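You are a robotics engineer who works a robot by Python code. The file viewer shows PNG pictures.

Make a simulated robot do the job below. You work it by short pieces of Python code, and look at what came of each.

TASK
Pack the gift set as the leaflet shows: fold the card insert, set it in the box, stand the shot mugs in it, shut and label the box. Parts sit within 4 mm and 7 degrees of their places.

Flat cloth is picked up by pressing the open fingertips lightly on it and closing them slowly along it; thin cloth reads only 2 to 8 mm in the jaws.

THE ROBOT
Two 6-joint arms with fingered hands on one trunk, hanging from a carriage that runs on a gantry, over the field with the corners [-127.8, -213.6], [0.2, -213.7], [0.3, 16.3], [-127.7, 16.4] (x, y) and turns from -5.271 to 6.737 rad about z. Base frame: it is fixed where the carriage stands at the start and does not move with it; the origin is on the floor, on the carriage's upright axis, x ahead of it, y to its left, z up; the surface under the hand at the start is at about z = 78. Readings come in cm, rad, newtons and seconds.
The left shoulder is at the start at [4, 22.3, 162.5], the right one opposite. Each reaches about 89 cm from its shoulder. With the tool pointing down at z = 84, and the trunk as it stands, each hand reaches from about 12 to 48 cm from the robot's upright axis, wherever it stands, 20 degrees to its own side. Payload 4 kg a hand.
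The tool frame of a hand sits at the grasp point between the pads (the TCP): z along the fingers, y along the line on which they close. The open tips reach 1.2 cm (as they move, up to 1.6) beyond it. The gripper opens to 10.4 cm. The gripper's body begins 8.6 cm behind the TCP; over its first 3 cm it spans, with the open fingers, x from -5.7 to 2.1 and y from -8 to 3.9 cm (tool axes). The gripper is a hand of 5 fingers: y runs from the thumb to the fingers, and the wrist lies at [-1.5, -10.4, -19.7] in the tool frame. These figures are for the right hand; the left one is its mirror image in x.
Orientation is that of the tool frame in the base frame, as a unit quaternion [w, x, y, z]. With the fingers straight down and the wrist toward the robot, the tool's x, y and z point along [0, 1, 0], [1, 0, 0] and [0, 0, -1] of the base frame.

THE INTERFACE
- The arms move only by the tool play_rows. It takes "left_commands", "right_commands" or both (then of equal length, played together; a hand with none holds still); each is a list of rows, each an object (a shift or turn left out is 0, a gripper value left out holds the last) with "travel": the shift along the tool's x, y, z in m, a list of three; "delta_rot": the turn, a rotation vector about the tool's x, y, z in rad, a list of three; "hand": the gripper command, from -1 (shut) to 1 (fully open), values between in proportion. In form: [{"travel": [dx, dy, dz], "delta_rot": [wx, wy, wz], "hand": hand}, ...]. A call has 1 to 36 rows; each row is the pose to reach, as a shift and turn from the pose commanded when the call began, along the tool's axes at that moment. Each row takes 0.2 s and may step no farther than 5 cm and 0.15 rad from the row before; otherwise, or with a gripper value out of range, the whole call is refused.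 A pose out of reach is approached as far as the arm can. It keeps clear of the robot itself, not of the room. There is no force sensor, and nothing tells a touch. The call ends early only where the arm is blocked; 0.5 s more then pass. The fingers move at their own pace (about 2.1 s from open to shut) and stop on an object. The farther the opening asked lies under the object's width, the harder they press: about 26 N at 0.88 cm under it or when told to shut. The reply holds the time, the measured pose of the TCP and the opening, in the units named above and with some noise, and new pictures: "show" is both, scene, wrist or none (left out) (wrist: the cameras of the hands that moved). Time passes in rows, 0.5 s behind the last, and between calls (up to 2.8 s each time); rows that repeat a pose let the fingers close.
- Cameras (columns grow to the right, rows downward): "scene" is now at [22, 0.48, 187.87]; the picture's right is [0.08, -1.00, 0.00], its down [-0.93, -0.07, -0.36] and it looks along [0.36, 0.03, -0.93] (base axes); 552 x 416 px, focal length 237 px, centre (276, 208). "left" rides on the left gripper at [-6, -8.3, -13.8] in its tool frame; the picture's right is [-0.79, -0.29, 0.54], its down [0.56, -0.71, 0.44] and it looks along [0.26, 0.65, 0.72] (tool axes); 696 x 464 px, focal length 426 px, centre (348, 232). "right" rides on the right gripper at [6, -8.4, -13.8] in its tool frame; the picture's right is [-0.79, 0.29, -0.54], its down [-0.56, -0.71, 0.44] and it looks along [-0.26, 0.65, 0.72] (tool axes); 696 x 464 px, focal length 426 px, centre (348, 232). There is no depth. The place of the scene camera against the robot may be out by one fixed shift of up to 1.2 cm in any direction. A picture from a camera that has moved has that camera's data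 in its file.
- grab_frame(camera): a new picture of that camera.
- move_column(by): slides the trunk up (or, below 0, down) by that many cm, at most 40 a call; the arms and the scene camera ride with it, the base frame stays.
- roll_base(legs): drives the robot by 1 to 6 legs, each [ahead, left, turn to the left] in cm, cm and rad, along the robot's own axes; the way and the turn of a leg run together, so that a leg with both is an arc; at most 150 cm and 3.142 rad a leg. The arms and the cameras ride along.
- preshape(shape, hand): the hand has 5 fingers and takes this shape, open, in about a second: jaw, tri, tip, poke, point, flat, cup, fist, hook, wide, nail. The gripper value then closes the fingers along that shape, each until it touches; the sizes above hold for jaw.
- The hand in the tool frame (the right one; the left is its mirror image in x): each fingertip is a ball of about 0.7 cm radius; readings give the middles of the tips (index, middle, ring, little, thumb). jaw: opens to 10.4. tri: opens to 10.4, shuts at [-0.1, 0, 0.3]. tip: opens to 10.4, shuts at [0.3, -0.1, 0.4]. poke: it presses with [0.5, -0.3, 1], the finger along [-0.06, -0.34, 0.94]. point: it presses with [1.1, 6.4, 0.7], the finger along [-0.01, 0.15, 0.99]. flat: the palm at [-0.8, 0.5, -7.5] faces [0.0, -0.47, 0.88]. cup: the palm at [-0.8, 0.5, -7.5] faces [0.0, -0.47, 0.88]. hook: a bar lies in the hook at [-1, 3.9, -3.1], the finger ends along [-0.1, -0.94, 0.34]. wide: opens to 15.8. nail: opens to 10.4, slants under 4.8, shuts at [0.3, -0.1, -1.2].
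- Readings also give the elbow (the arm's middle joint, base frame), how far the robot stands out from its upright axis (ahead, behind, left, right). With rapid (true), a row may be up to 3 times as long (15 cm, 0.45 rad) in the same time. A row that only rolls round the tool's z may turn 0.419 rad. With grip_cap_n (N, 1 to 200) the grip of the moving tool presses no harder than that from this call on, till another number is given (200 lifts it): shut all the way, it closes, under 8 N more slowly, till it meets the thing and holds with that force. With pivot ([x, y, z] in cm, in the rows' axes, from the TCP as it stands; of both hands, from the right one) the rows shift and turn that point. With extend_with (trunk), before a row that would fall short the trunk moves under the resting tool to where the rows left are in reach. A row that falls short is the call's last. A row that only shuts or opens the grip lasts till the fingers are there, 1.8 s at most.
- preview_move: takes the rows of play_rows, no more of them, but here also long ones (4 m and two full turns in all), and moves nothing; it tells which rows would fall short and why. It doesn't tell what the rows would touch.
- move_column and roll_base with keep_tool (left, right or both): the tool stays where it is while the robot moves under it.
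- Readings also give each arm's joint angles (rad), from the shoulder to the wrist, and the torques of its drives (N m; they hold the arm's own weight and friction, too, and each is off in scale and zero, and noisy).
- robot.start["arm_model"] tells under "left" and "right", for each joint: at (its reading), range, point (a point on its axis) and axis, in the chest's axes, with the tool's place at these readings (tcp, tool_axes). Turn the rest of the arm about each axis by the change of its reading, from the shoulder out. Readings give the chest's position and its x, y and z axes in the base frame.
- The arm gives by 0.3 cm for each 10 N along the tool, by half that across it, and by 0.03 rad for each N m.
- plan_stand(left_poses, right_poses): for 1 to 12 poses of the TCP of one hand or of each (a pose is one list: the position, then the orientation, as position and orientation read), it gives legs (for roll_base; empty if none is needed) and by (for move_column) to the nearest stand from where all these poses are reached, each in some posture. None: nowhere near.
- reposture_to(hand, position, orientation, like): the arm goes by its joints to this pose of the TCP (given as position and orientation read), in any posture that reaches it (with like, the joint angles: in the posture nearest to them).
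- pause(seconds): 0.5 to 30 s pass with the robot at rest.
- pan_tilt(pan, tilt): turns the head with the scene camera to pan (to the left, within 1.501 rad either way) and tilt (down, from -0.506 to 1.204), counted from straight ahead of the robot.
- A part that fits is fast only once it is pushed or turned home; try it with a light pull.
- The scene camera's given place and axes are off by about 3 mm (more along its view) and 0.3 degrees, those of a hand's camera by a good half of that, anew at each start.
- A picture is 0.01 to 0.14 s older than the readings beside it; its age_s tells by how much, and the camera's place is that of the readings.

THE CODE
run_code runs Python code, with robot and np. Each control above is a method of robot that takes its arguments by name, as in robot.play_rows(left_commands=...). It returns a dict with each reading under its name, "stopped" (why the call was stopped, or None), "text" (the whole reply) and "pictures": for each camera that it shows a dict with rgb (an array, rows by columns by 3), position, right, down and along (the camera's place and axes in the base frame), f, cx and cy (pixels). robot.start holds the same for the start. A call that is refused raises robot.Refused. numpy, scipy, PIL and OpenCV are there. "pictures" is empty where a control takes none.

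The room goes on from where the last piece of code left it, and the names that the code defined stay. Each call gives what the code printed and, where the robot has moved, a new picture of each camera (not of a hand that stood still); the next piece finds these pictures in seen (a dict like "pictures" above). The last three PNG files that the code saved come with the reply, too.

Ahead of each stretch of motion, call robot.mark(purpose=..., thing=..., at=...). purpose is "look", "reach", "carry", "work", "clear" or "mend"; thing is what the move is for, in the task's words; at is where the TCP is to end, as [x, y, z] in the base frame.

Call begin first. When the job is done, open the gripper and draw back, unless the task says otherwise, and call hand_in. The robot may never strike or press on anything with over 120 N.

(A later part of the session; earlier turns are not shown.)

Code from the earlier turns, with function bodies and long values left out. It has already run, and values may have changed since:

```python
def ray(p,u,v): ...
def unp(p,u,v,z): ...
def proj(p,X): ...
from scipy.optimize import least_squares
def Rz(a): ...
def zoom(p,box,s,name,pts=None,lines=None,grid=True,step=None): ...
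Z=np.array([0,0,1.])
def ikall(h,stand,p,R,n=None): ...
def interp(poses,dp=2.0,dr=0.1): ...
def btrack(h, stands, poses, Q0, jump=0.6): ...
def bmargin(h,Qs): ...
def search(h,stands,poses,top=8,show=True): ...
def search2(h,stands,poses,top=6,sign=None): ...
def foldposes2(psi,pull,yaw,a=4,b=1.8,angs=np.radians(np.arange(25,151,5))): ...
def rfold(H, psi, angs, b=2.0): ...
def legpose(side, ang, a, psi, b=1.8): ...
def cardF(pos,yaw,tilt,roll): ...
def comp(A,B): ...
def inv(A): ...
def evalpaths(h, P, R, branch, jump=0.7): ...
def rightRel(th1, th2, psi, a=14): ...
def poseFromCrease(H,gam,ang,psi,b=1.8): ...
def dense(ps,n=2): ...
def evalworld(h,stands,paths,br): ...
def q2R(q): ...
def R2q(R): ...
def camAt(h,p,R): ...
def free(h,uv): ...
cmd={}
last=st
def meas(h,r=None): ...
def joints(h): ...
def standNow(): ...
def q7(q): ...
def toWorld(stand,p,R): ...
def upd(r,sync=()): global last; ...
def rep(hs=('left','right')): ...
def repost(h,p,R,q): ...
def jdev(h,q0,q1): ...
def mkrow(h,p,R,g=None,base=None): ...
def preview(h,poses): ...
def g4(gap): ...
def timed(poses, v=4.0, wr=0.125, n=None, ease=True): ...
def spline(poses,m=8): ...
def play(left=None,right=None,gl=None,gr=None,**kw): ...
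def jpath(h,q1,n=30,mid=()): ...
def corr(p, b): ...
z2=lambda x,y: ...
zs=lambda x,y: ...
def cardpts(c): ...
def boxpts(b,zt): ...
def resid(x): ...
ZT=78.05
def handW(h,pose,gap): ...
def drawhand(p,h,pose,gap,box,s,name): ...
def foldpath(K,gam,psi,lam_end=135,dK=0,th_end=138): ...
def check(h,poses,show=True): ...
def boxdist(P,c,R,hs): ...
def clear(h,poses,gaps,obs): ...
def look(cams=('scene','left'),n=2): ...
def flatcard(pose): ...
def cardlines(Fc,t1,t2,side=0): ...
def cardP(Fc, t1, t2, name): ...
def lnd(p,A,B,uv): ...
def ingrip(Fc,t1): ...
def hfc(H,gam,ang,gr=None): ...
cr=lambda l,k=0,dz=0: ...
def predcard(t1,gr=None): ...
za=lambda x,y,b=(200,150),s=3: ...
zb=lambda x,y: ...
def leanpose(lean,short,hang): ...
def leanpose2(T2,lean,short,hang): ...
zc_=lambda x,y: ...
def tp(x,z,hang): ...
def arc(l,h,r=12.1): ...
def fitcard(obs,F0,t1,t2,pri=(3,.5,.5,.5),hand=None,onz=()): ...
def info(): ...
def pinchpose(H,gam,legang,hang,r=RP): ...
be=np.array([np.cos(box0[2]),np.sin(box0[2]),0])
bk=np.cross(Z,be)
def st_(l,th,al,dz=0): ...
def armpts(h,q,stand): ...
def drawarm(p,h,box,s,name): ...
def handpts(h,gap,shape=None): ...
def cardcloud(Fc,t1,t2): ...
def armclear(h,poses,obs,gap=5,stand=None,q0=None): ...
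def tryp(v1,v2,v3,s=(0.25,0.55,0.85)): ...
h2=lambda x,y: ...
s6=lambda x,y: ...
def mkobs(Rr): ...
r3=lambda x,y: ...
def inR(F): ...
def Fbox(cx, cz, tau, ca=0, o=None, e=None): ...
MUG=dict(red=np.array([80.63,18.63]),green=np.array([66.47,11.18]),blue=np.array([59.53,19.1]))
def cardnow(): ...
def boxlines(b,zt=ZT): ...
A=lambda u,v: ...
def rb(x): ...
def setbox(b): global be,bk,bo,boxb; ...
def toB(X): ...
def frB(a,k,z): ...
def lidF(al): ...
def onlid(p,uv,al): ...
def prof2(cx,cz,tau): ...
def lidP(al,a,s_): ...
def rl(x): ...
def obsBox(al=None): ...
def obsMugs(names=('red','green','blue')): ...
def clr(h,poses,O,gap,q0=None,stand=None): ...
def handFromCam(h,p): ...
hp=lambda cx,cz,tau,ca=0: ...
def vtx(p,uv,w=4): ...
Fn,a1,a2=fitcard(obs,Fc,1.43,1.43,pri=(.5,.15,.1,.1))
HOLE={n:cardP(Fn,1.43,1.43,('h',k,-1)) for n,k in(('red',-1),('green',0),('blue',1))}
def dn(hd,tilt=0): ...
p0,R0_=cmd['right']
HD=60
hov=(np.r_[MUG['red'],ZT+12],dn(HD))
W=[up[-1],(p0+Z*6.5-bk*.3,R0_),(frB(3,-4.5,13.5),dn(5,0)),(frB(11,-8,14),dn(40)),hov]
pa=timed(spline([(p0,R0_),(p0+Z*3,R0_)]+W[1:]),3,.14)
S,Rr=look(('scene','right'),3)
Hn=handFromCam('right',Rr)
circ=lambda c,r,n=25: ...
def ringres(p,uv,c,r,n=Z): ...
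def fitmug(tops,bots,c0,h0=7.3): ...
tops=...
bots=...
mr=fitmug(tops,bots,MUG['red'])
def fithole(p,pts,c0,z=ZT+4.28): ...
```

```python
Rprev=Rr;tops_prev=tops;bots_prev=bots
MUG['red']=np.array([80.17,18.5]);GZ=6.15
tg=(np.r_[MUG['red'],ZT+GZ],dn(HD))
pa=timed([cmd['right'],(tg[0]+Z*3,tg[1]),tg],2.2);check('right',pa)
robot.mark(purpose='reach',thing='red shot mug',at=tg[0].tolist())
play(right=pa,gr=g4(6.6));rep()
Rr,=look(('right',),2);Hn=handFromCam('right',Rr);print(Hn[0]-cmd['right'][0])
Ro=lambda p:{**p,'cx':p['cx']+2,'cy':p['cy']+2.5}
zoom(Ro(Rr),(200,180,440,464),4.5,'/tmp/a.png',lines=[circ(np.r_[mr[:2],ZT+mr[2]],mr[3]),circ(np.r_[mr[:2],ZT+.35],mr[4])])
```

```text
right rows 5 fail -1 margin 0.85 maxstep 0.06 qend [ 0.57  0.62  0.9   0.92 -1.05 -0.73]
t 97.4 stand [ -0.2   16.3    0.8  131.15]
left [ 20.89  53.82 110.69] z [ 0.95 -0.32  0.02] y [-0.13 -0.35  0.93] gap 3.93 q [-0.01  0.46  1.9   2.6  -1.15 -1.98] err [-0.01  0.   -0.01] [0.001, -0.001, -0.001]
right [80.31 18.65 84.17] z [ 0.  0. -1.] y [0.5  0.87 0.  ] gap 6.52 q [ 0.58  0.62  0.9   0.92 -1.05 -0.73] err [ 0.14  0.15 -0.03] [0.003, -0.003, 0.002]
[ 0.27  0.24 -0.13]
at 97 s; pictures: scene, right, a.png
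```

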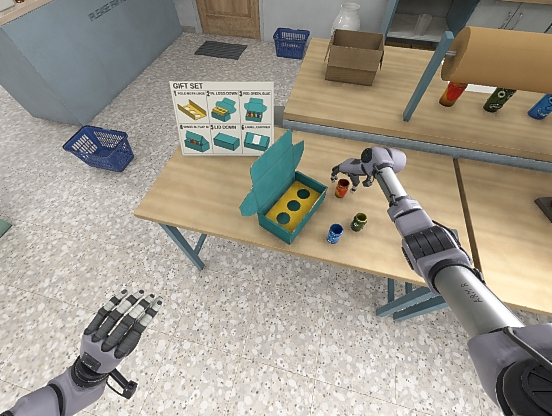

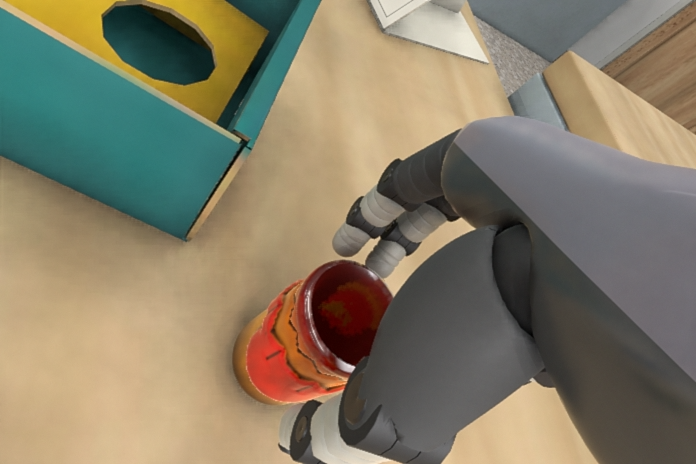

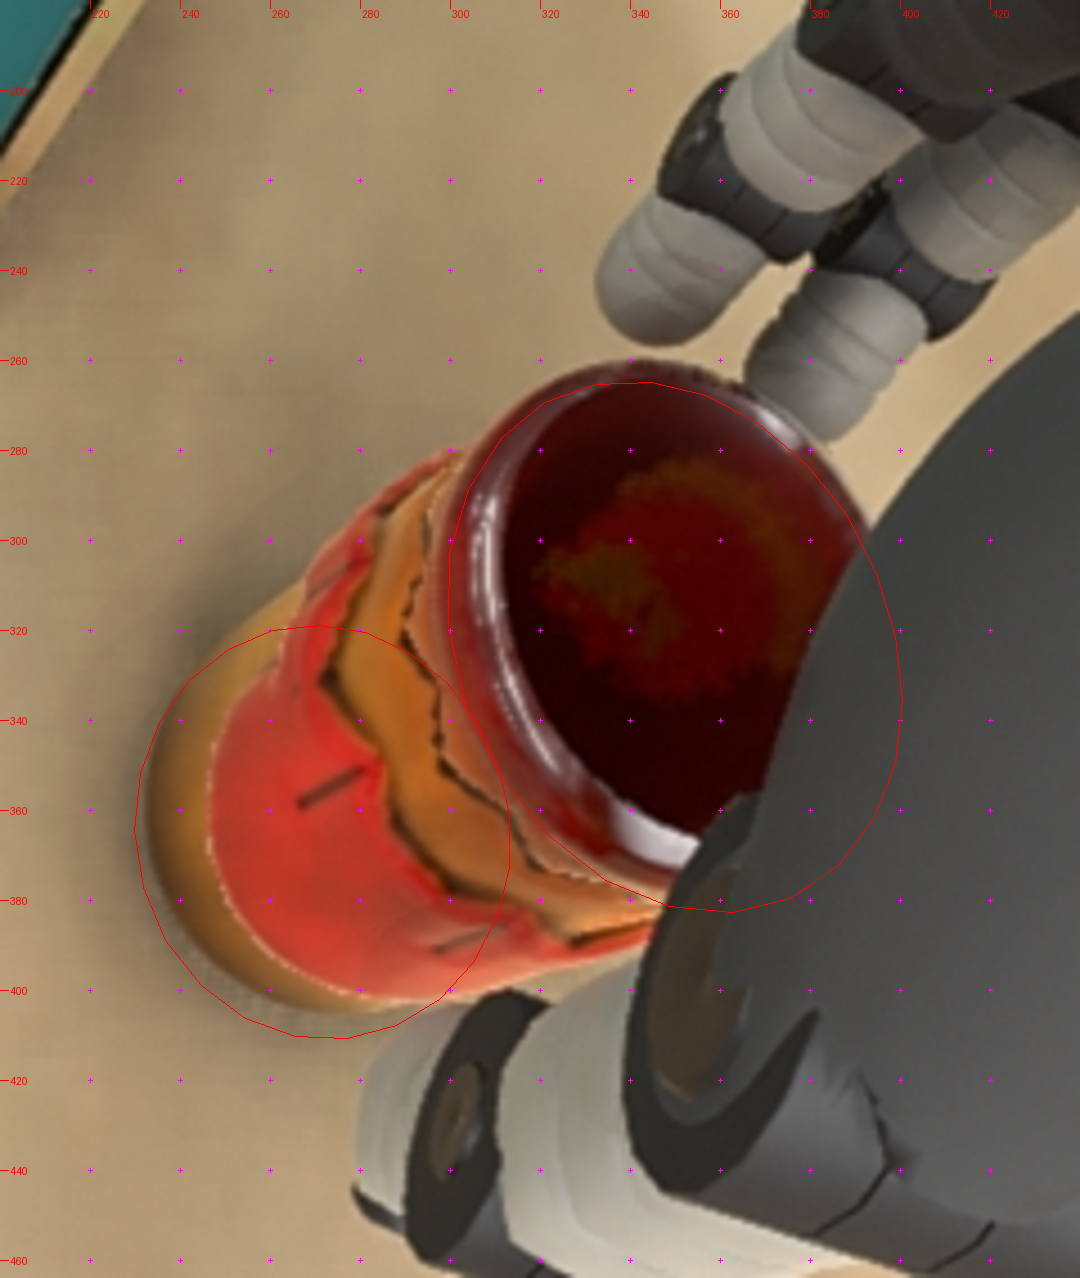

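```python
HOLE={'red':frB(-6.72,0,4.28),'green':frB(0.02,0,4.28),'blue':frB(6.76,0,4.28)}
p0,R0_=cmd['right']
robot.mark(purpose='reach',thing='red shot mug',at=p0.tolist())
play(right=[(p0,R0_)],gr=g4(3.0),grip_cap_n=10);print(last['right_finger_gap'])
hv=(HOLE['red']+Z*(1.3+GZ),dn(66))
W=[(p0,R0_),(p0+Z*4,R0_),(frB(14,-9.5,15.3),dn(61)),(frB(7,-6,16.6),dn(63)),(frB(-4,-1,16),dn(65)),(hv[0]+Z*2,hv[1]),hv]
pa=timed(spline(W),3.2);check('right',pa);clr('right',pa,{**obsBox(),**obsMugs(('green','blue'))},4.6)
print([np.round(toB(p[0]-Z*GZ),1).tolist() for p in pa])
```

```text
3.85
right rows 14 fail -1 margin 0.53 maxstep 0.14 qend [ 0.36  0.15  1.64  0.36 -1.39 -0.32]
{'front': (4.2, 13), 'back': (4.1, 13), 'near': (4.4, 13), 'far': (4.9, 0), 'lid': (3.2, 13), 'wings': (3.2, 13), 'table': (6.1, 0), 'green': (8.9, 0), 'blue': (11.2, 7)}
[[18.4, -11.0, 1.1], [18.4, -11.0, 3.6], [17.5, -10.7, 6.3], [15.4, -10.0, 8.4], [12.8, -9.0, 9.5], [10.2, -7.6, 10.2], [7.6, -6.3, 10.4], [4.8, -5.0, 10.4], [2.1, -3.7, 10.3], [-0.6, -2.4, 10.2], [-3.4, -1.3, 9.9], [-5.9, -0.3, 8.8], [-6.7, 0.0, 6.7], [-6.7, 0.0, 5.6]]
at 99 s; pictures: scene, right
```

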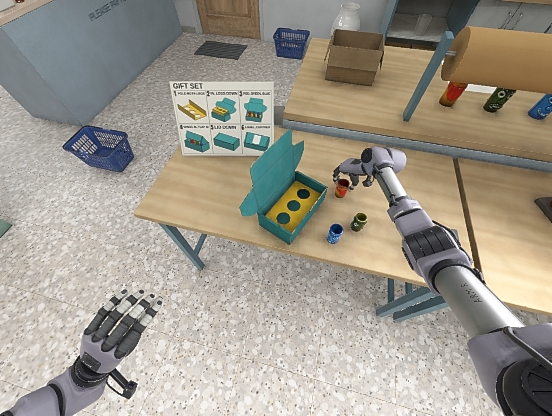

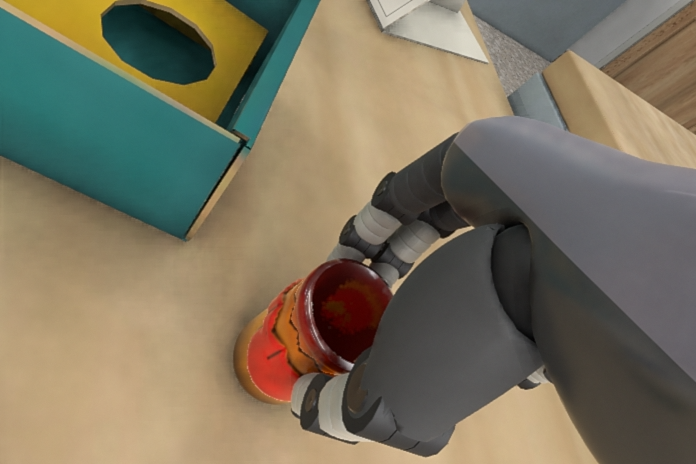

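```python
Rg,=look(('right',),2)
robot.mark(purpose='carry',thing='red shot mug',at=(HOLE['red']+Z*(GZ-4)).tolist())
play(right=pa);rep()
S,Rr=look(('scene','right'),2);Hn=handFromCam('right',Rr);print(Hn[0]-cmd['right'][0])
def atcmd(p,h='right'):
    q=camAt(h,*cmd[h]);q['rgb']=p['rgb'];return q
Rc=Ro(atcmd(Rr));Hc=cmd['right']
zoom(Rc,(150,180,440,464),4.2,'/tmp/a.png',lines=[circ(HOLE['red'],2.67),circ(HOLE['green'],2.67),circ(Hc[0]+Z*(7.36-GZ),2.21),circ(Hc[0]+Z*(.35-GZ),2.18)])
zoom(S,(250,170,330,250),12,'/tmp/b.png',lines=[circ(HOLE['red'],2.67),circ(Hc[0]+Z*(7.36-GZ),2.21),circ(Hc[0]+Z*(.35-GZ),2.18)])
```

```text
t 102.2 stand [ -0.2   16.31   0.8  131.15]
left [ 20.89  53.82 110.7 ] z [ 0.95 -0.32  0.02] y [-0.13 -0.35  0.93] gap 3.93 q [-0.01  0.46  1.9   2.6  -1.15 -1.98] err [-0.01  0.    0.  ] [0.001, -0.001, -0.001]
right [60.78 37.88 89.66] z [ 0. -0. -1.] y [0.4  0.92 0.  ] gap 3.84 q [ 0.36  0.15  1.65  0.36 -1.39 -0.32] err [-0.09 -0.11 -0.12] [-0.0, -0.002, 0.004]
[-0.06 -0.11 -0.31]
at 102 s; pictures: scene, right, a.png, b.png
```

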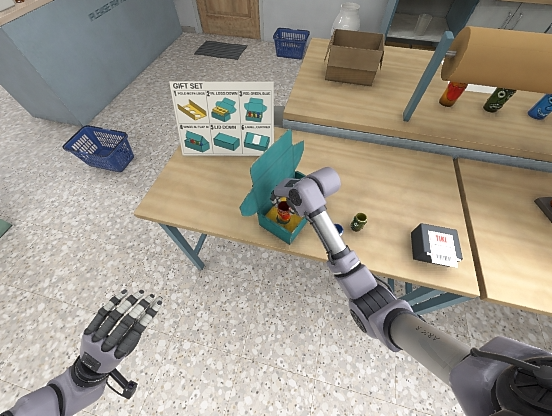

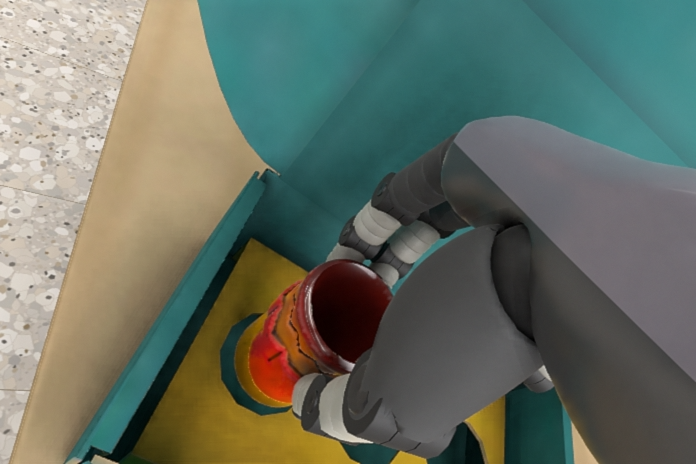

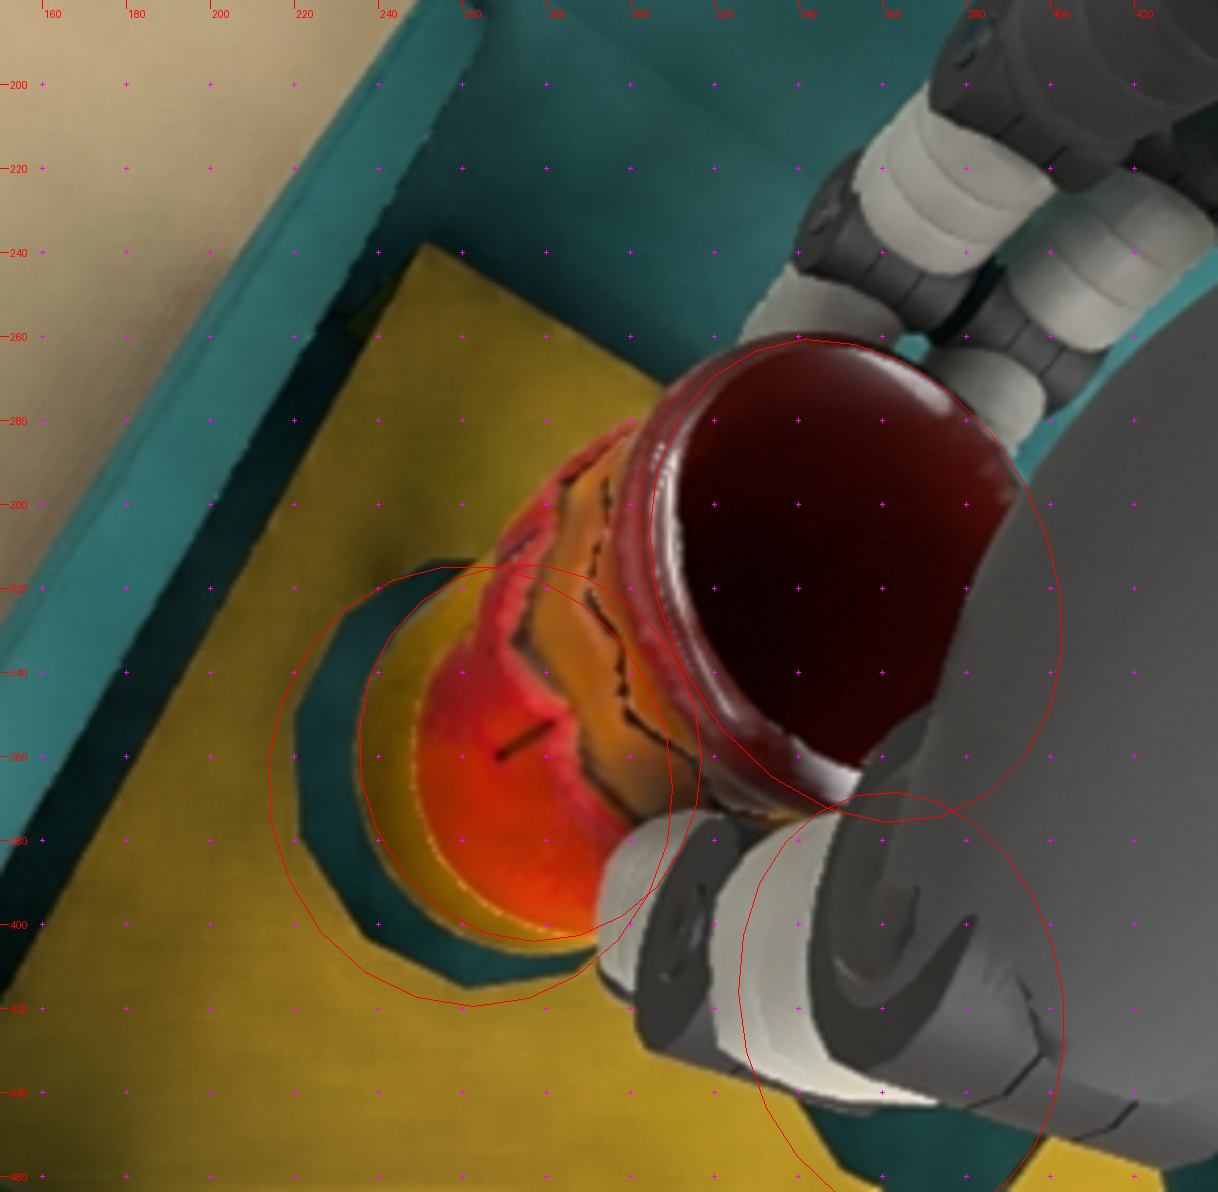

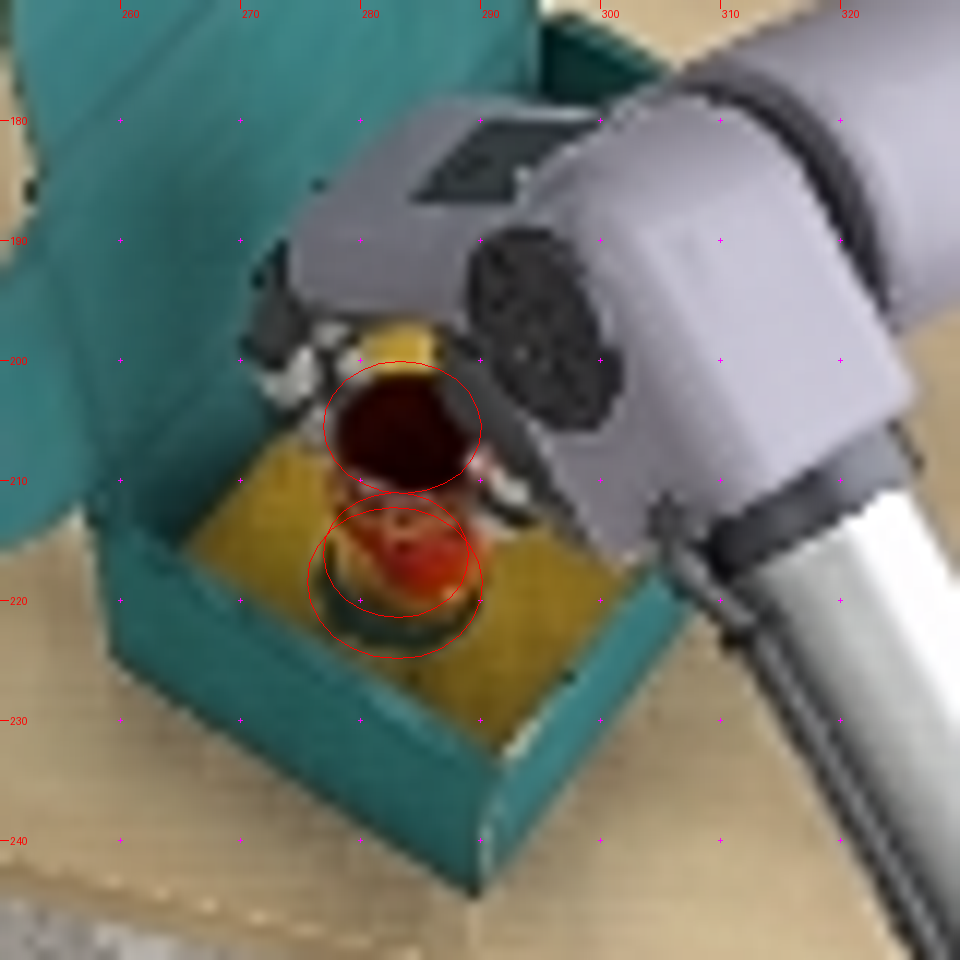

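```python
Fins=Fbox(0,4.13,0,0.02)
def camshift(p,obs,F=None):
    # card translation (and yaw) that fits this picture
    F=Fins if F is None else F
    def res(x):
        Fc=(F[0]+x[:3],Rz(x[3])@F[1]);r=[]
        for o in obs:
            if o[0]=='v':   # hole vertex ring
                r.append(ringres(p,o[2],cardP(Fc,1.43,1.43,('h',o[1],-1)),2.67)/.04)
            elif len(o)==2:r+=list(proj(p,cardP(Fc,1.43,1.43,o[0]))-o[1])
            else:r.append(lnd(p,cardP(Fc,1.43,1.43,o[0]),cardP(Fc,1.43,1.43,o[1]),np.array(o[2],float)))
        return np.r_[r,x[2]/.25,x[3]/.015]
    s=least_squares(res,np.zeros(4),loss='soft_l1');print('shift',s.x[:3]@np.column_stack([be,bk,Z]),'yaw',np.degrees(s.x[3]),np.round(s.fun,1),np.sqrt(np.diag(np.linalg.inv(s.jac.T@s.jac))));return s.x
ob=[((2,-1,-1),(251.5,237)),((2,-1,-1),(1,-1,-1),(150,418)),((2,-1,-1),(2,1,-1),(309,272))]+[('v',-1,u) for u in[(252,313),(232,325),(220,351),(221.5,379),(237,404),(261.5,415),(290,410.5)]]+[('v',0,(350,458))]
x=camshift(Rc,ob)
def inhand(p,pts,z,r):
    s=least_squares(lambda x:[ringres(p,u,np.r_[x,z],r) for u in pts],cmd['right'][0][:2]);d=np.r_[s.x-cmd['right'][0][:2],0];print('offset a,k',d@be,d@bk,np.round(s.fun,2));return d
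db=inhand(Rc,[(234,360),(238,338),(251,320),(240,386),(255,401),(277,407.3)],Hc[0][2]-GZ+.35,2.18)
dt=inhand(Rc,[(342,258.7),(372,269),(392,292),(318,268),(302,300)],Hc[0][2]-GZ+7.36,2.21)
zoom(Rc,(330,380,560,464),5,'/tmp/a.png')
```

```text
shift [0.04 0.18 0.24] yaw -0.18442536015055447 [ 0.1 -0.2  0.8 -0.  -0.1  0.6 -0.5 -0.3  0.4 -0.2  0.7 -0.2  1.  -0.2] [0.04 0.04 0.12 0.  ]
offset a,k -0.07683876003663517 -0.13405106738682626 [-0.06 -0.02  0.1   0.02  0.02  0.04]
offset a,k -0.09729463872464059 0.05089737371091979 [-0.01  0.01  0.01 -0.02  0.03]
at 102 s; pictures: a.png
```

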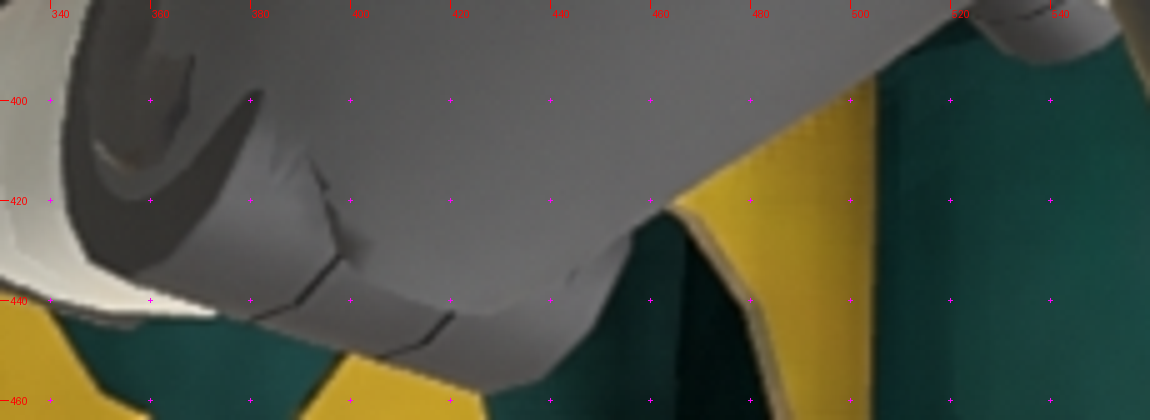

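```python
ob+=[((1,1,-1),(2,1,-1),(505,400)),((1,1,-1),(2,1,-1),(504.3,463)),('v',1,(467,421.5)),('v',1,(481.5,439.5))]
x=camshift(Rc,ob)
d=np.r_[x[:2],0]-(0.7*db+0.3*dt);print(d@be,d@bk)
p1=Hc[0]+d;Rh=Hc[1]
zs=[11.55,11.1,10.4,9.5,8.5,7.6,6.95,6.6,6.5]
pa=[(np.r_[p1[:2],ZT+z],Rh) for z in zs]
play(right=pa);rep()
S,Rr=look(('scene','right'),2);Hn=handFromCam('right',Rr);print(Hn[0]-cmd['right'][0])
Rc=Ro(atcmd(Rr));Hc=cmd['right']
zoom(Rc,(150,100,520,464),3.4,'/tmp/a.png',lines=cardlines(Fins,1.43,1.43,-1)+[circ(Hc[0]+Z*(7.36-GZ),2.21)])
```

```text
shift [0.02 0.09 0.38] yaw -0.4738849680860942 [ 1.  -0.7  0.2  0.6 -0.2  0.8 -0.3 -0.2  0.2 -0.7 -0.1 -0.9  0.2  1.5 -1.9  0.5  1.5 -0.6] [0.03 0.04 0.06 0.  ]
0.10126813017510043 0.17030684207759136
t 104.3 stand [ -0.19  16.31   0.8  131.16]
left [ 20.9   53.82 110.7 ] z [ 0.95 -0.32  0.02] y [-0.13 -0.35  0.93] gap 3.93 q [-0.01  0.46  1.9   2.6  -1.15 -1.98] err [0. 0. 0.] [0.001, -0.001, -0.001]
right [61.11 38.1  84.52] z [ 0. -0. -1.] y [0.41 0.91 0.  ] gap 3.82 q [ 0.34  0.13  1.51  0.36 -1.24 -0.37] err [ 0.08 -0.01 -0.03] [-0.0, -0.002, 0.002]
[ 0.13  0.03 -0.12]
at 104 s; pictures: scene, right, a.png
```

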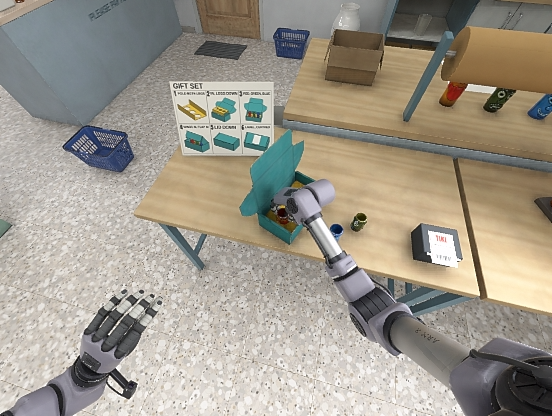

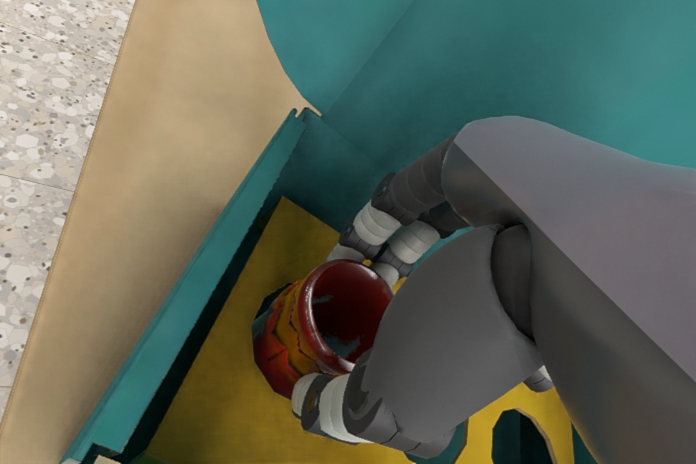

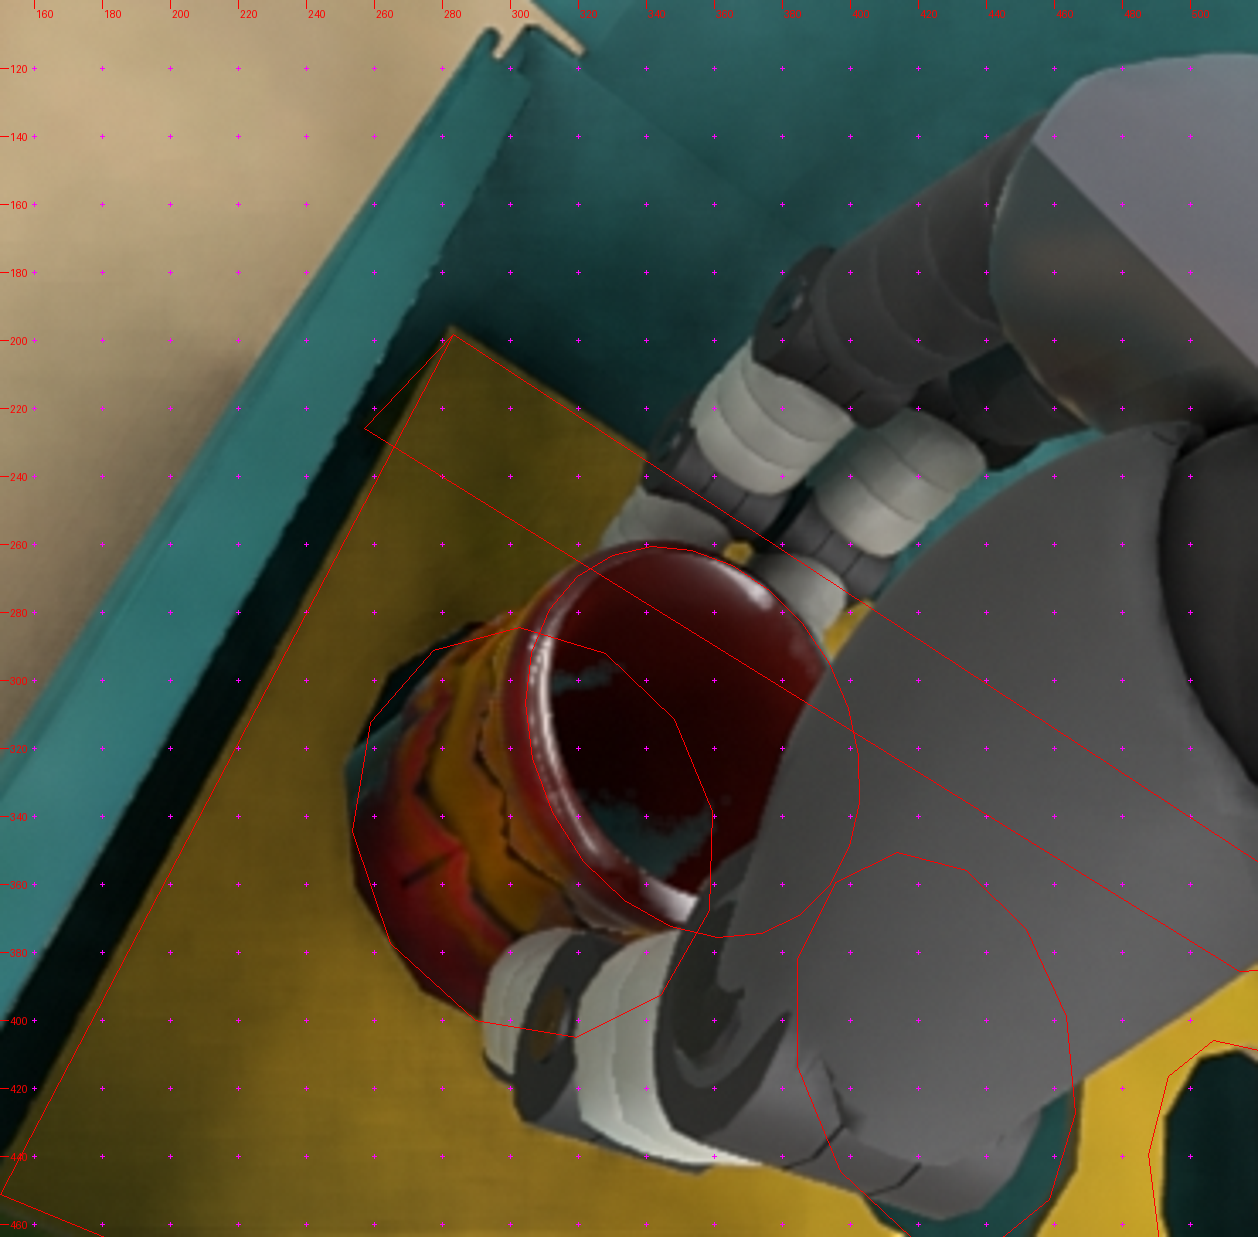

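```python
p0,R0_=cmd['right']
robot.mark(purpose='clear',thing='red shot mug',at=(p0+Z*5).tolist())
play(right=[(p0,R0_)],gr=g4(6.0))
hov=(np.r_[MUG['green']-[.2,.1],ZT+11.5],dn(60))
W=[(p0,R0_),(p0+Z*3.5,R0_),(p0+Z*6.3-3*bk,dn(65)),((p0+hov[0])/2*[1,1,0]+Z*(ZT+13),dn(63)),hov]
pa=timed(spline(W),3.5);check('right',pa);o_=clr('right',pa,{**obsBox(),**obsMugs(('green','blue'))},6.6)
robot.mark(purpose='reach',thing='green shot mug',at=hov[0].tolist())
play(right=pa,gr=[g4(6.0)]*2+[g4(7.0)]);rep()
S,Rr=look(('scene','right'),3);Hn=handFromCam('right',Rr);print(Hn[0]-cmd['right'][0])
Rc=Ro(atcmd(Rr))
zoom(Rc,(170,270,360,450),6.5,'/tmp/a.png')
zoom(Rc,(0,0,348,300),3.5,'/tmp/b.png')
```

```text
right rows 12 fail -1 margin 0.54 maxstep 0.15 qend [-0.39  1.22  1.85  1.1  -0.64  0.04]
{'front': (1.9, 0), 'back': (1.4, 0), 'near': (3.2, 0), 'far': (8.3, 7), 'lid': (1.6, 0), 'wings': (2.0, 0), 'table': (6.5, 0), 'green': (2.8, 11), 'blue': (4.3, 7)}
t 108.8 stand [ -0.2   16.32   0.8  131.15]
left [ 20.89  53.85 110.7 ] z [ 0.95 -0.32  0.02] y [-0.13 -0.35  0.93] gap 3.93 q [-0.01  0.46  1.9   2.6  -1.15 -1.98] err [-0.01  0.03  0.  ] [0.001, -0.001, -0.001]
right [66.27 11.14 89.38] z [ 0.  0. -1.] y [0.5  0.86 0.  ] gap 7.13 q [-0.38  1.2   1.85  1.09 -0.66  0.04] err [ 0.    0.06 -0.17] [0.001, -0.002, -0.002]
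[ 0.05  0.02 -0.17]
at 109 s; pictures: scene, right, a.png, b.png
```

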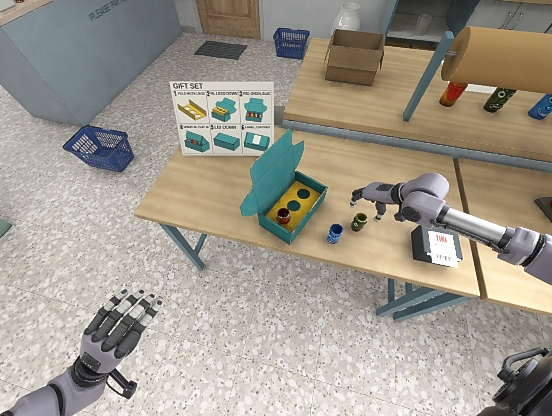

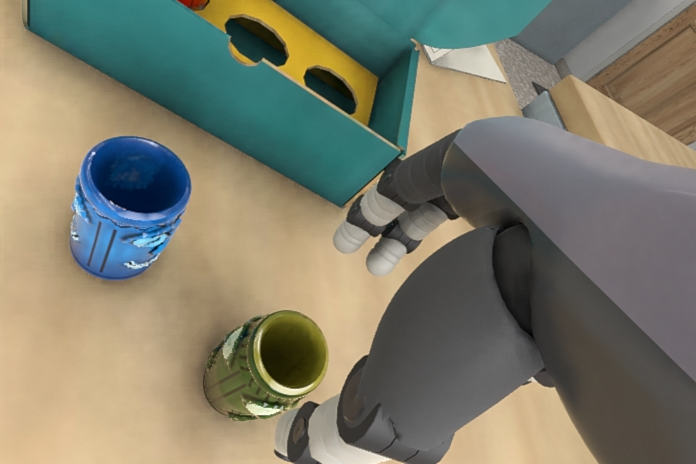

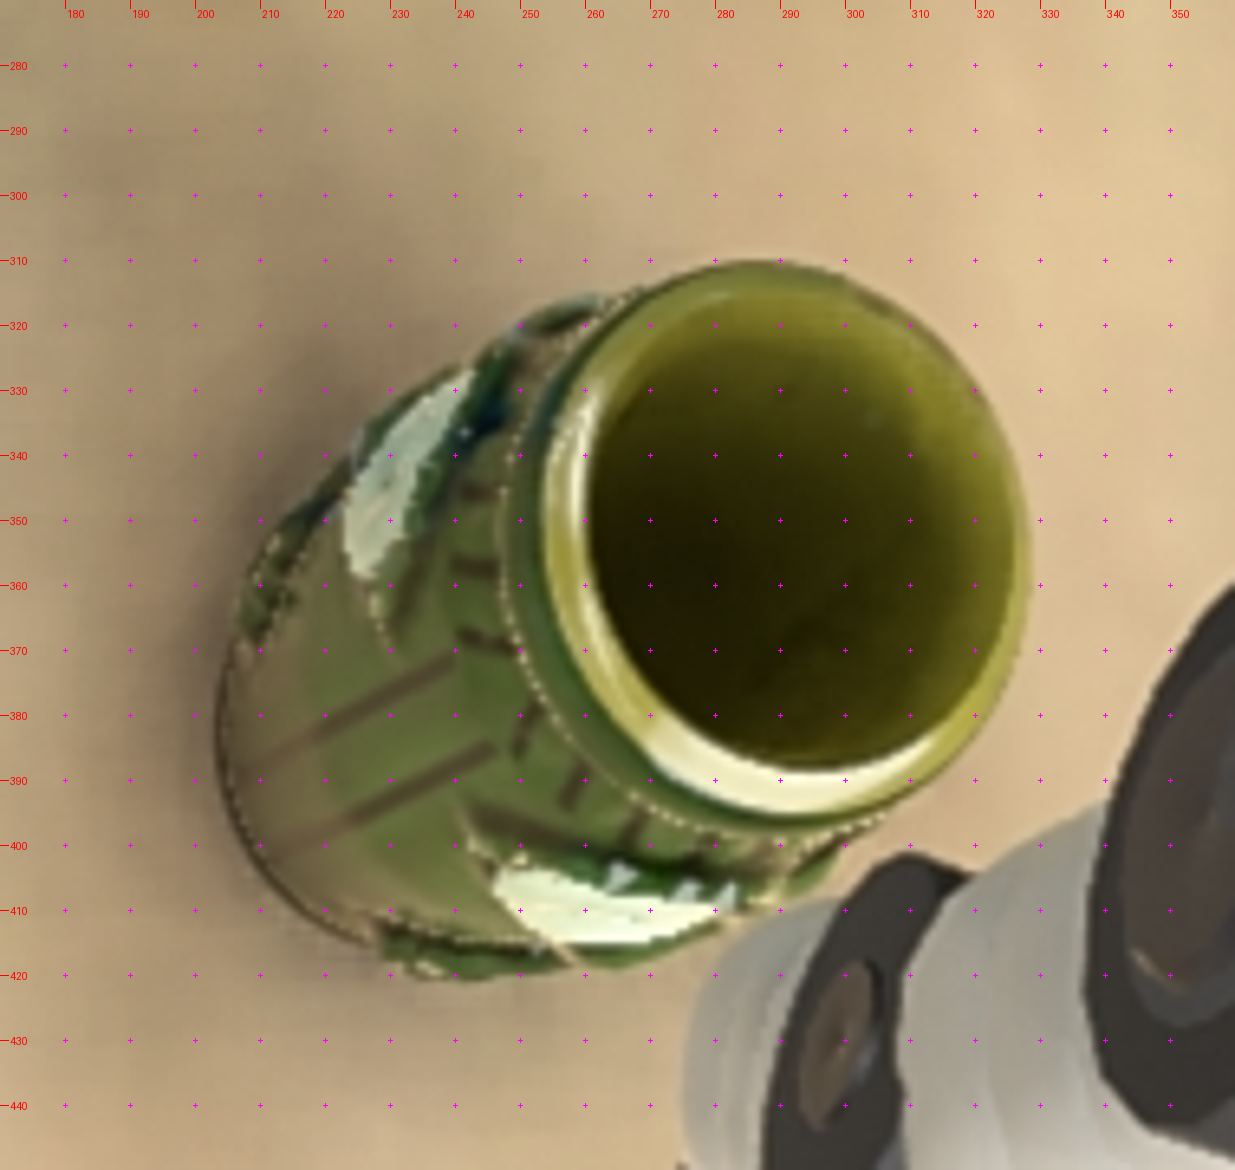

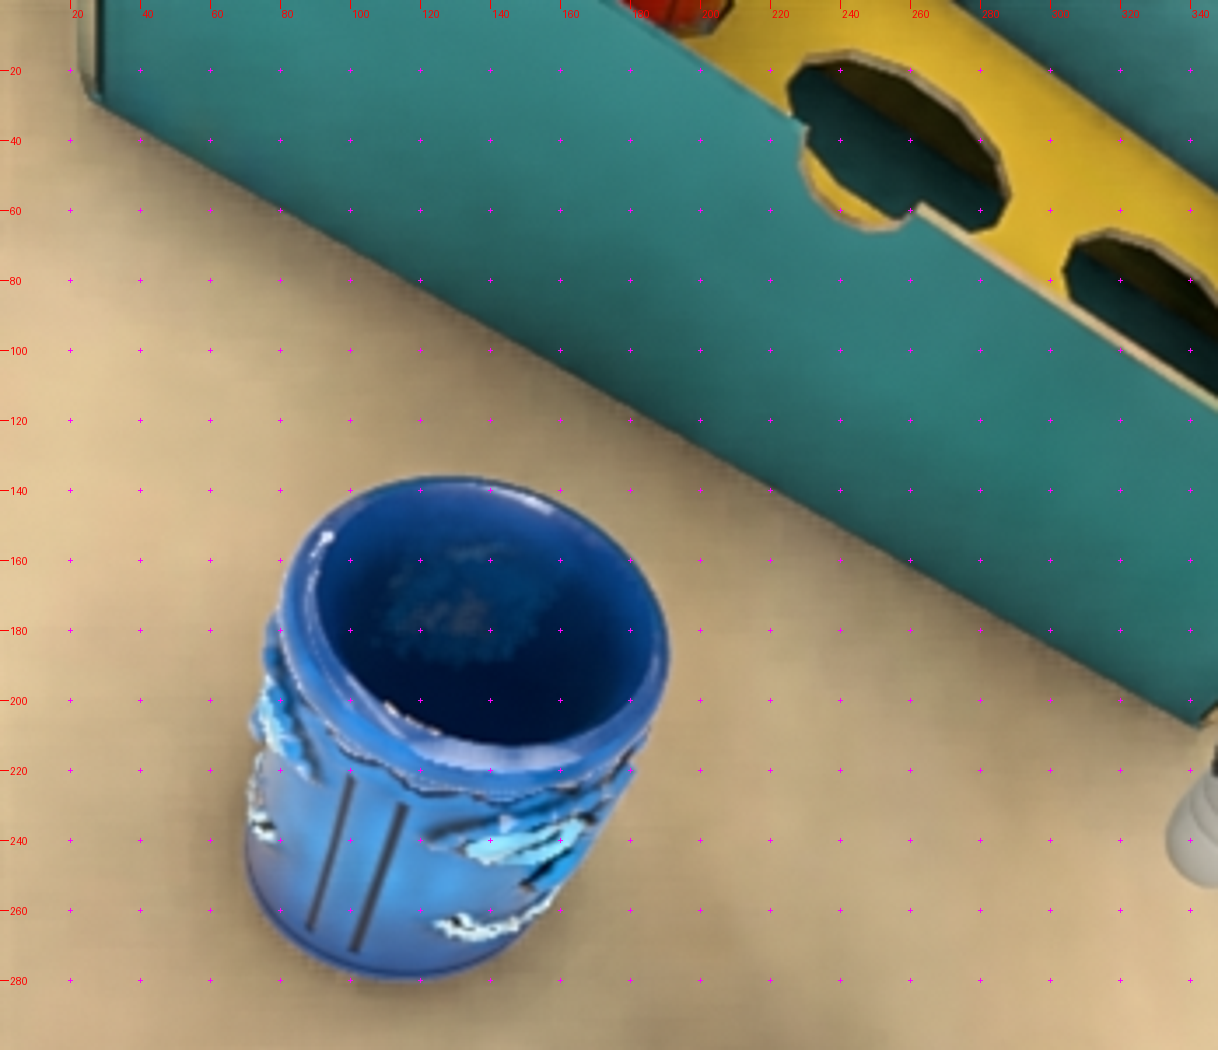

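```python
def atmix(p,h='right',w=.5):
    q=camAt(h,*cmd[h]);q['rgb']=p['rgb'];q['position']=q['position']*(1-w)+w*np.array(p['position']);return q
Rm=Ro(atmix(Rr))
def fitmug(tops,bots,c0,h0=7.3):
    def res(x):
        r=[ringres(p,uv,np.array([x[0],x[1],ZT+x[2]]),x[3])/(.25 if p['f']<300 else .05) for p,uv in tops]
        r+=[ringres(p,uv,np.array([x[0],x[1],ZT+.25]),x[4])/(.25 if p['f']<300 else .05) for p,uv in bots]
        return np.r_[r,(x[4]-x[3]-.03)/.08,(x[2]-h0)/.4]
    s=least_squares(res,[*c0,h0,2.2,2.2]);print(s.x,np.round(s.fun,1),np.sqrt(np.diag(np.linalg.inv(s.jac.T@s.jac))));return s.x
tg_=[(Rm,u) for u in[(286,310),(308,316.5),(322,332),(328.5,356),(321,380),(308,392),(292,395.5),(270,388),(257,370),(253,348),(261,323)]]+[(S,u) for u in[(360.5,212.8),(366.7,217.5),(356,217),(362,222)]]
bg_=[(Rm,u) for u in[(203,382),(205,369),(206,395),(213,406.5),(225,415)]]+[(S,u) for u in[(356.5,231.8),(350.8,227)]]
mg=fitmug(tg_,bg_,MUG['green'])
tb_=[(Rm,u) for u in[(128,135.7),(160,142.5),(182,160),(191.5,187),(180,210),(148,221),(112,212),(90,192),(82,172),(95,146)]]+[(S,u) for u in[(336,223.7),(343.2,230),(329.9,229),(337,234.8)]]
bb_=[(Rm,u) for u in[(70,245),(76,261),(92,274.5),(115,280),(136,275)]]+[(S,u) for u in[(333,243.8),(326.7,238)]]
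mb=fitmug(tb_,bb_,MUG['blue'])
for n,uv,z in[('FLb',(27,29.5),0),('FRb',(342,207.5),0),('notchL',(230.5,35.5),8.13),('notchR',(262.5,59.5),8.13)]:print(n,toB(unp(Rm,*uv,ZT+z)))
```

```text
[66.15 10.97  7.4   1.94  1.97] [ 0.3  0.1 -0.3 -0.1 -0.3  0.1  0.2  0.7 -0.2 -0.6  0.2  0.7 -0.1 -0.3 -1.1  0.2  0.6 -0.5 -0.3  0.2 -0.6 -0.7  0.   0.2] [0.07 0.04 0.15 0.02 0.07]
[59.25 18.88  7.49  2.23  2.22] [-0.4  0.6  0.2 -0.1  0.2  0.5  0.1 -0.4  0.3 -0.4  0.5 -0.1  0.2 -1.4  0.5  0.4  0.4  0.1 -1.3 -1.1 -0.6 -0.5  0.5] [0.02 0.06 0.1  0.02 0.05]
FLb [-12.43  -7.12   0.  ]
FRb [12.05 -7.    0.  ]
notchL [-1.32 -6.77  8.13]
notchR [ 0.92 -7.    8.13]
at 109 s; pictures: none, as the robot has not moved
```

```python
MUG['green']=np.array([66.17,11.0]);MUG['blue']=np.array([59.27,18.9]);MUG['red']=HOLE['red'][:2]
GZ=6.25
tg=(np.r_[MUG['green'],ZT+GZ],dn(60))
pa=timed([cmd['right'],(tg[0]+Z*3,tg[1]),tg],2.2)
robot.mark(purpose='reach',thing='green shot mug',at=tg[0].tolist())
play(right=pa+[tg],gr=[g4(6.0)]*len(pa)+[g4(2.4)]);print(last['right_finger_gap'],meas('right')[0]-tg[0])
Rg,=look(('right',),2);Rc=Ro(atcmd(Rg));Hc=cmd['right']
zoom(Rc,(200,180,440,464),4.2,'/tmp/a.png',lines=[circ(Hc[0]+Z*(7.4-GZ),1.94),circ(Hc[0]+Z*(.25-GZ),1.97)])
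hv=(HOLE['green']+Z*(1.5+GZ)+0.05*bk,dn(66));p0,R0_=tg
W=[(p0,R0_),(p0+Z*4,R0_),(p0+Z*9+[0,4,0],dn(61)),(frB(4,-11,16.6),dn(63)),(frB(1,-2.5,16.2),dn(65)),(hv[0]+Z*2,hv[1]),hv]
pa=timed(spline(W),3.2);check('right',pa);o_=clr('right',pa,{**obsBox(),**obsMugs(('red','blue'))},4.0)
print([np.round(toB(p[0]-Z*GZ),1).tolist() for p in pa])
```

```text
3.8 [-0.11  0.06 -0.2 ]
right rows 13 fail -1 margin 0.58 maxstep 0.21 qend [ 0.46  0.29  1.47  0.51 -1.33 -0.37]
{'front': (4.6, 12), 'back': (4.5, 12), 'near': (10.5, 12), 'far': (9.5, 6), 'lid': (3.3, 12), 'wings': (3.3, 12), 'table': (6.2, 0), 'red': (4.9, 12), 'blue': (5.1, 0)}
[[8.1, -23.1, 1.1], [8.1, -23.1, 3.6], [7.8, -22.3, 6.4], [7.0, -20.3, 8.5], [6.0, -17.6, 9.5], [5.2, -14.8, 10.1], [4.3, -11.9, 10.3], [3.3, -9.1, 10.3], [2.3, -6.2, 10.2], [1.3, -3.4, 10.0], [0.3, -0.7, 9.1], [0.0, 0.1, 6.9], [0.0, 0.1, 5.8]]
at 111 s; pictures: scene, right, a.png
```

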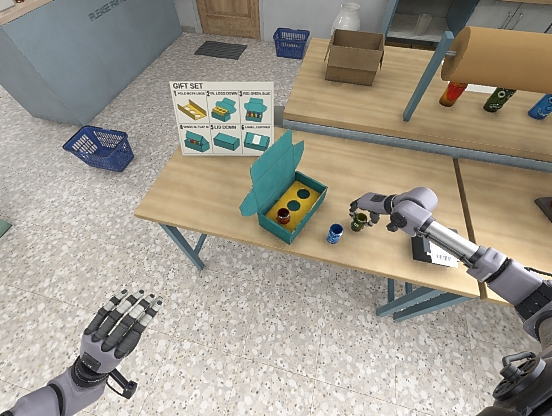

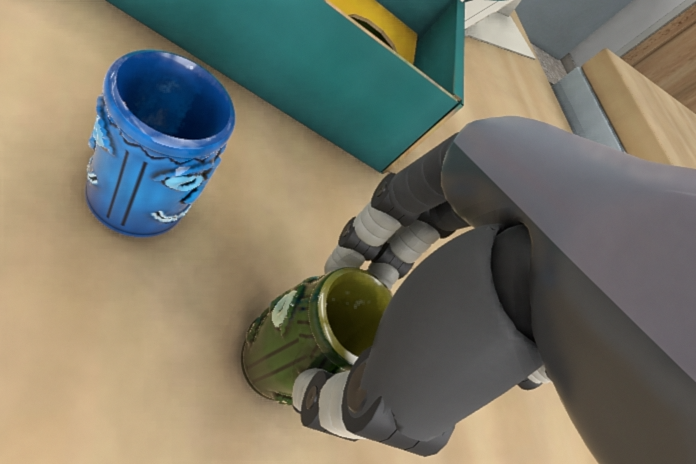

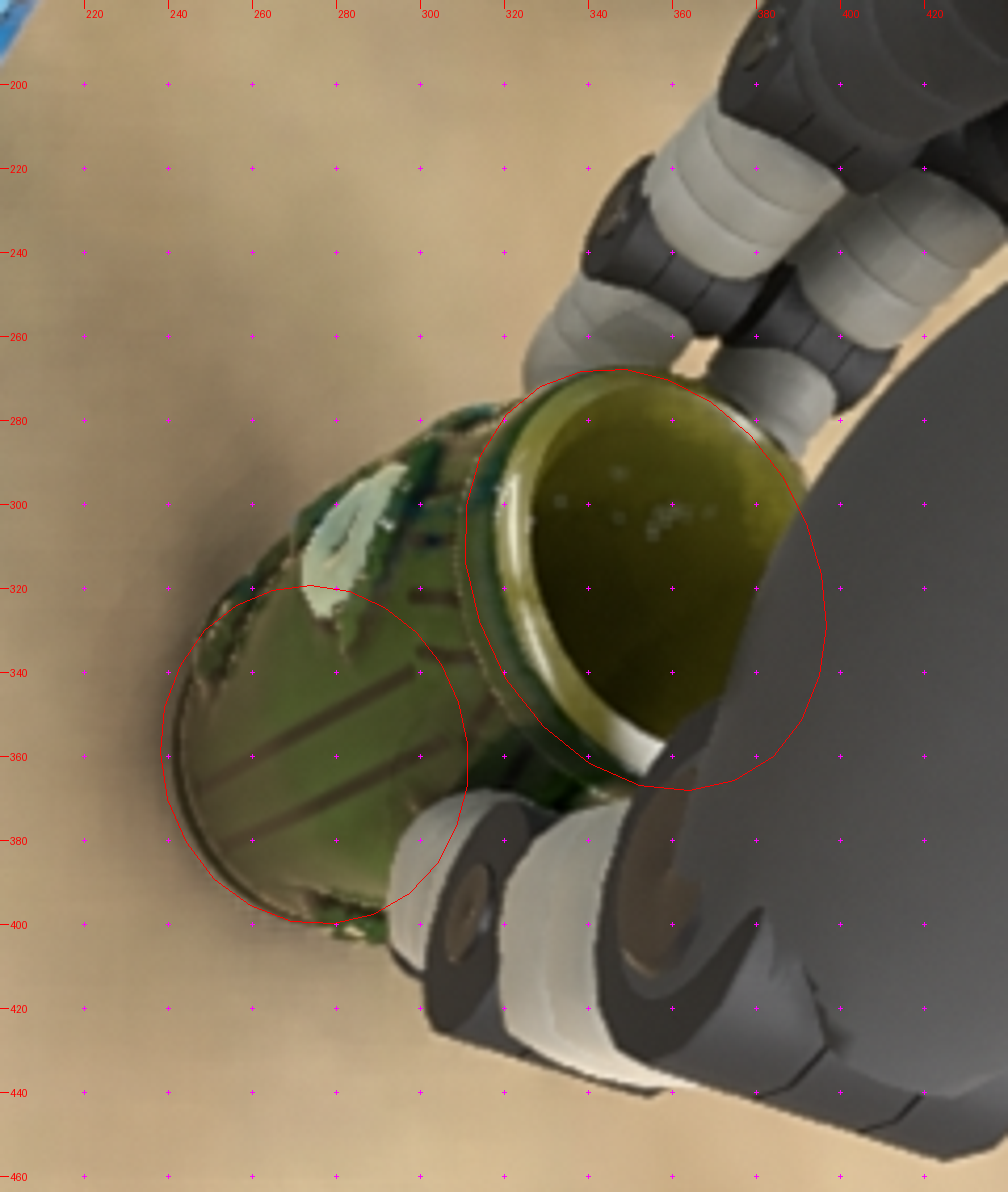

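```python
robot.mark(purpose='carry',thing='green shot mug',at=(HOLE['green']+Z*(GZ-4)).tolist())
play(right=pa);rep()
Rr,=look(('right',),2);Hn=handFromCam('right',Rr);print(Hn[0]-cmd['right'][0])
Rc=Ro(atcmd(Rr));Hc=cmd['right']
zoom(Rc,(60,140,440,464),3.4,'/tmp/a.png',lines=cardlines(Fins,1.43,1.43,-1)+[circ(Hc[0]+Z*(7.4-GZ),1.94),circ(Hc[0]+Z*(.25-GZ),1.97)])
zoom(Rc,(200,290,340,430),8,'/tmp/b.png')
```

```text
t 114.5 stand [ -0.2   16.31   0.8  131.15]
left [ 20.89  53.83 110.7 ] z [ 0.95 -0.32  0.02] y [-0.13 -0.35  0.93] gap 3.93 q [-0.01  0.46  1.9   2.6  -1.15 -1.98] err [-0.01  0.01  0.  ] [0.001, -0.001, -0.001]
right [67.28 35.73 89.94] z [-0.01  0.   -1.  ] y [0.41 0.91 0.  ] gap 3.7 q [ 0.47  0.28  1.46  0.51 -1.33 -0.37] err [ 0.12  0.17 -0.14] [0.003, 0.005, -0.002]
[ 0.1   0.26 -0.05]
at 114 s; pictures: scene, right, a.png, b.png
```

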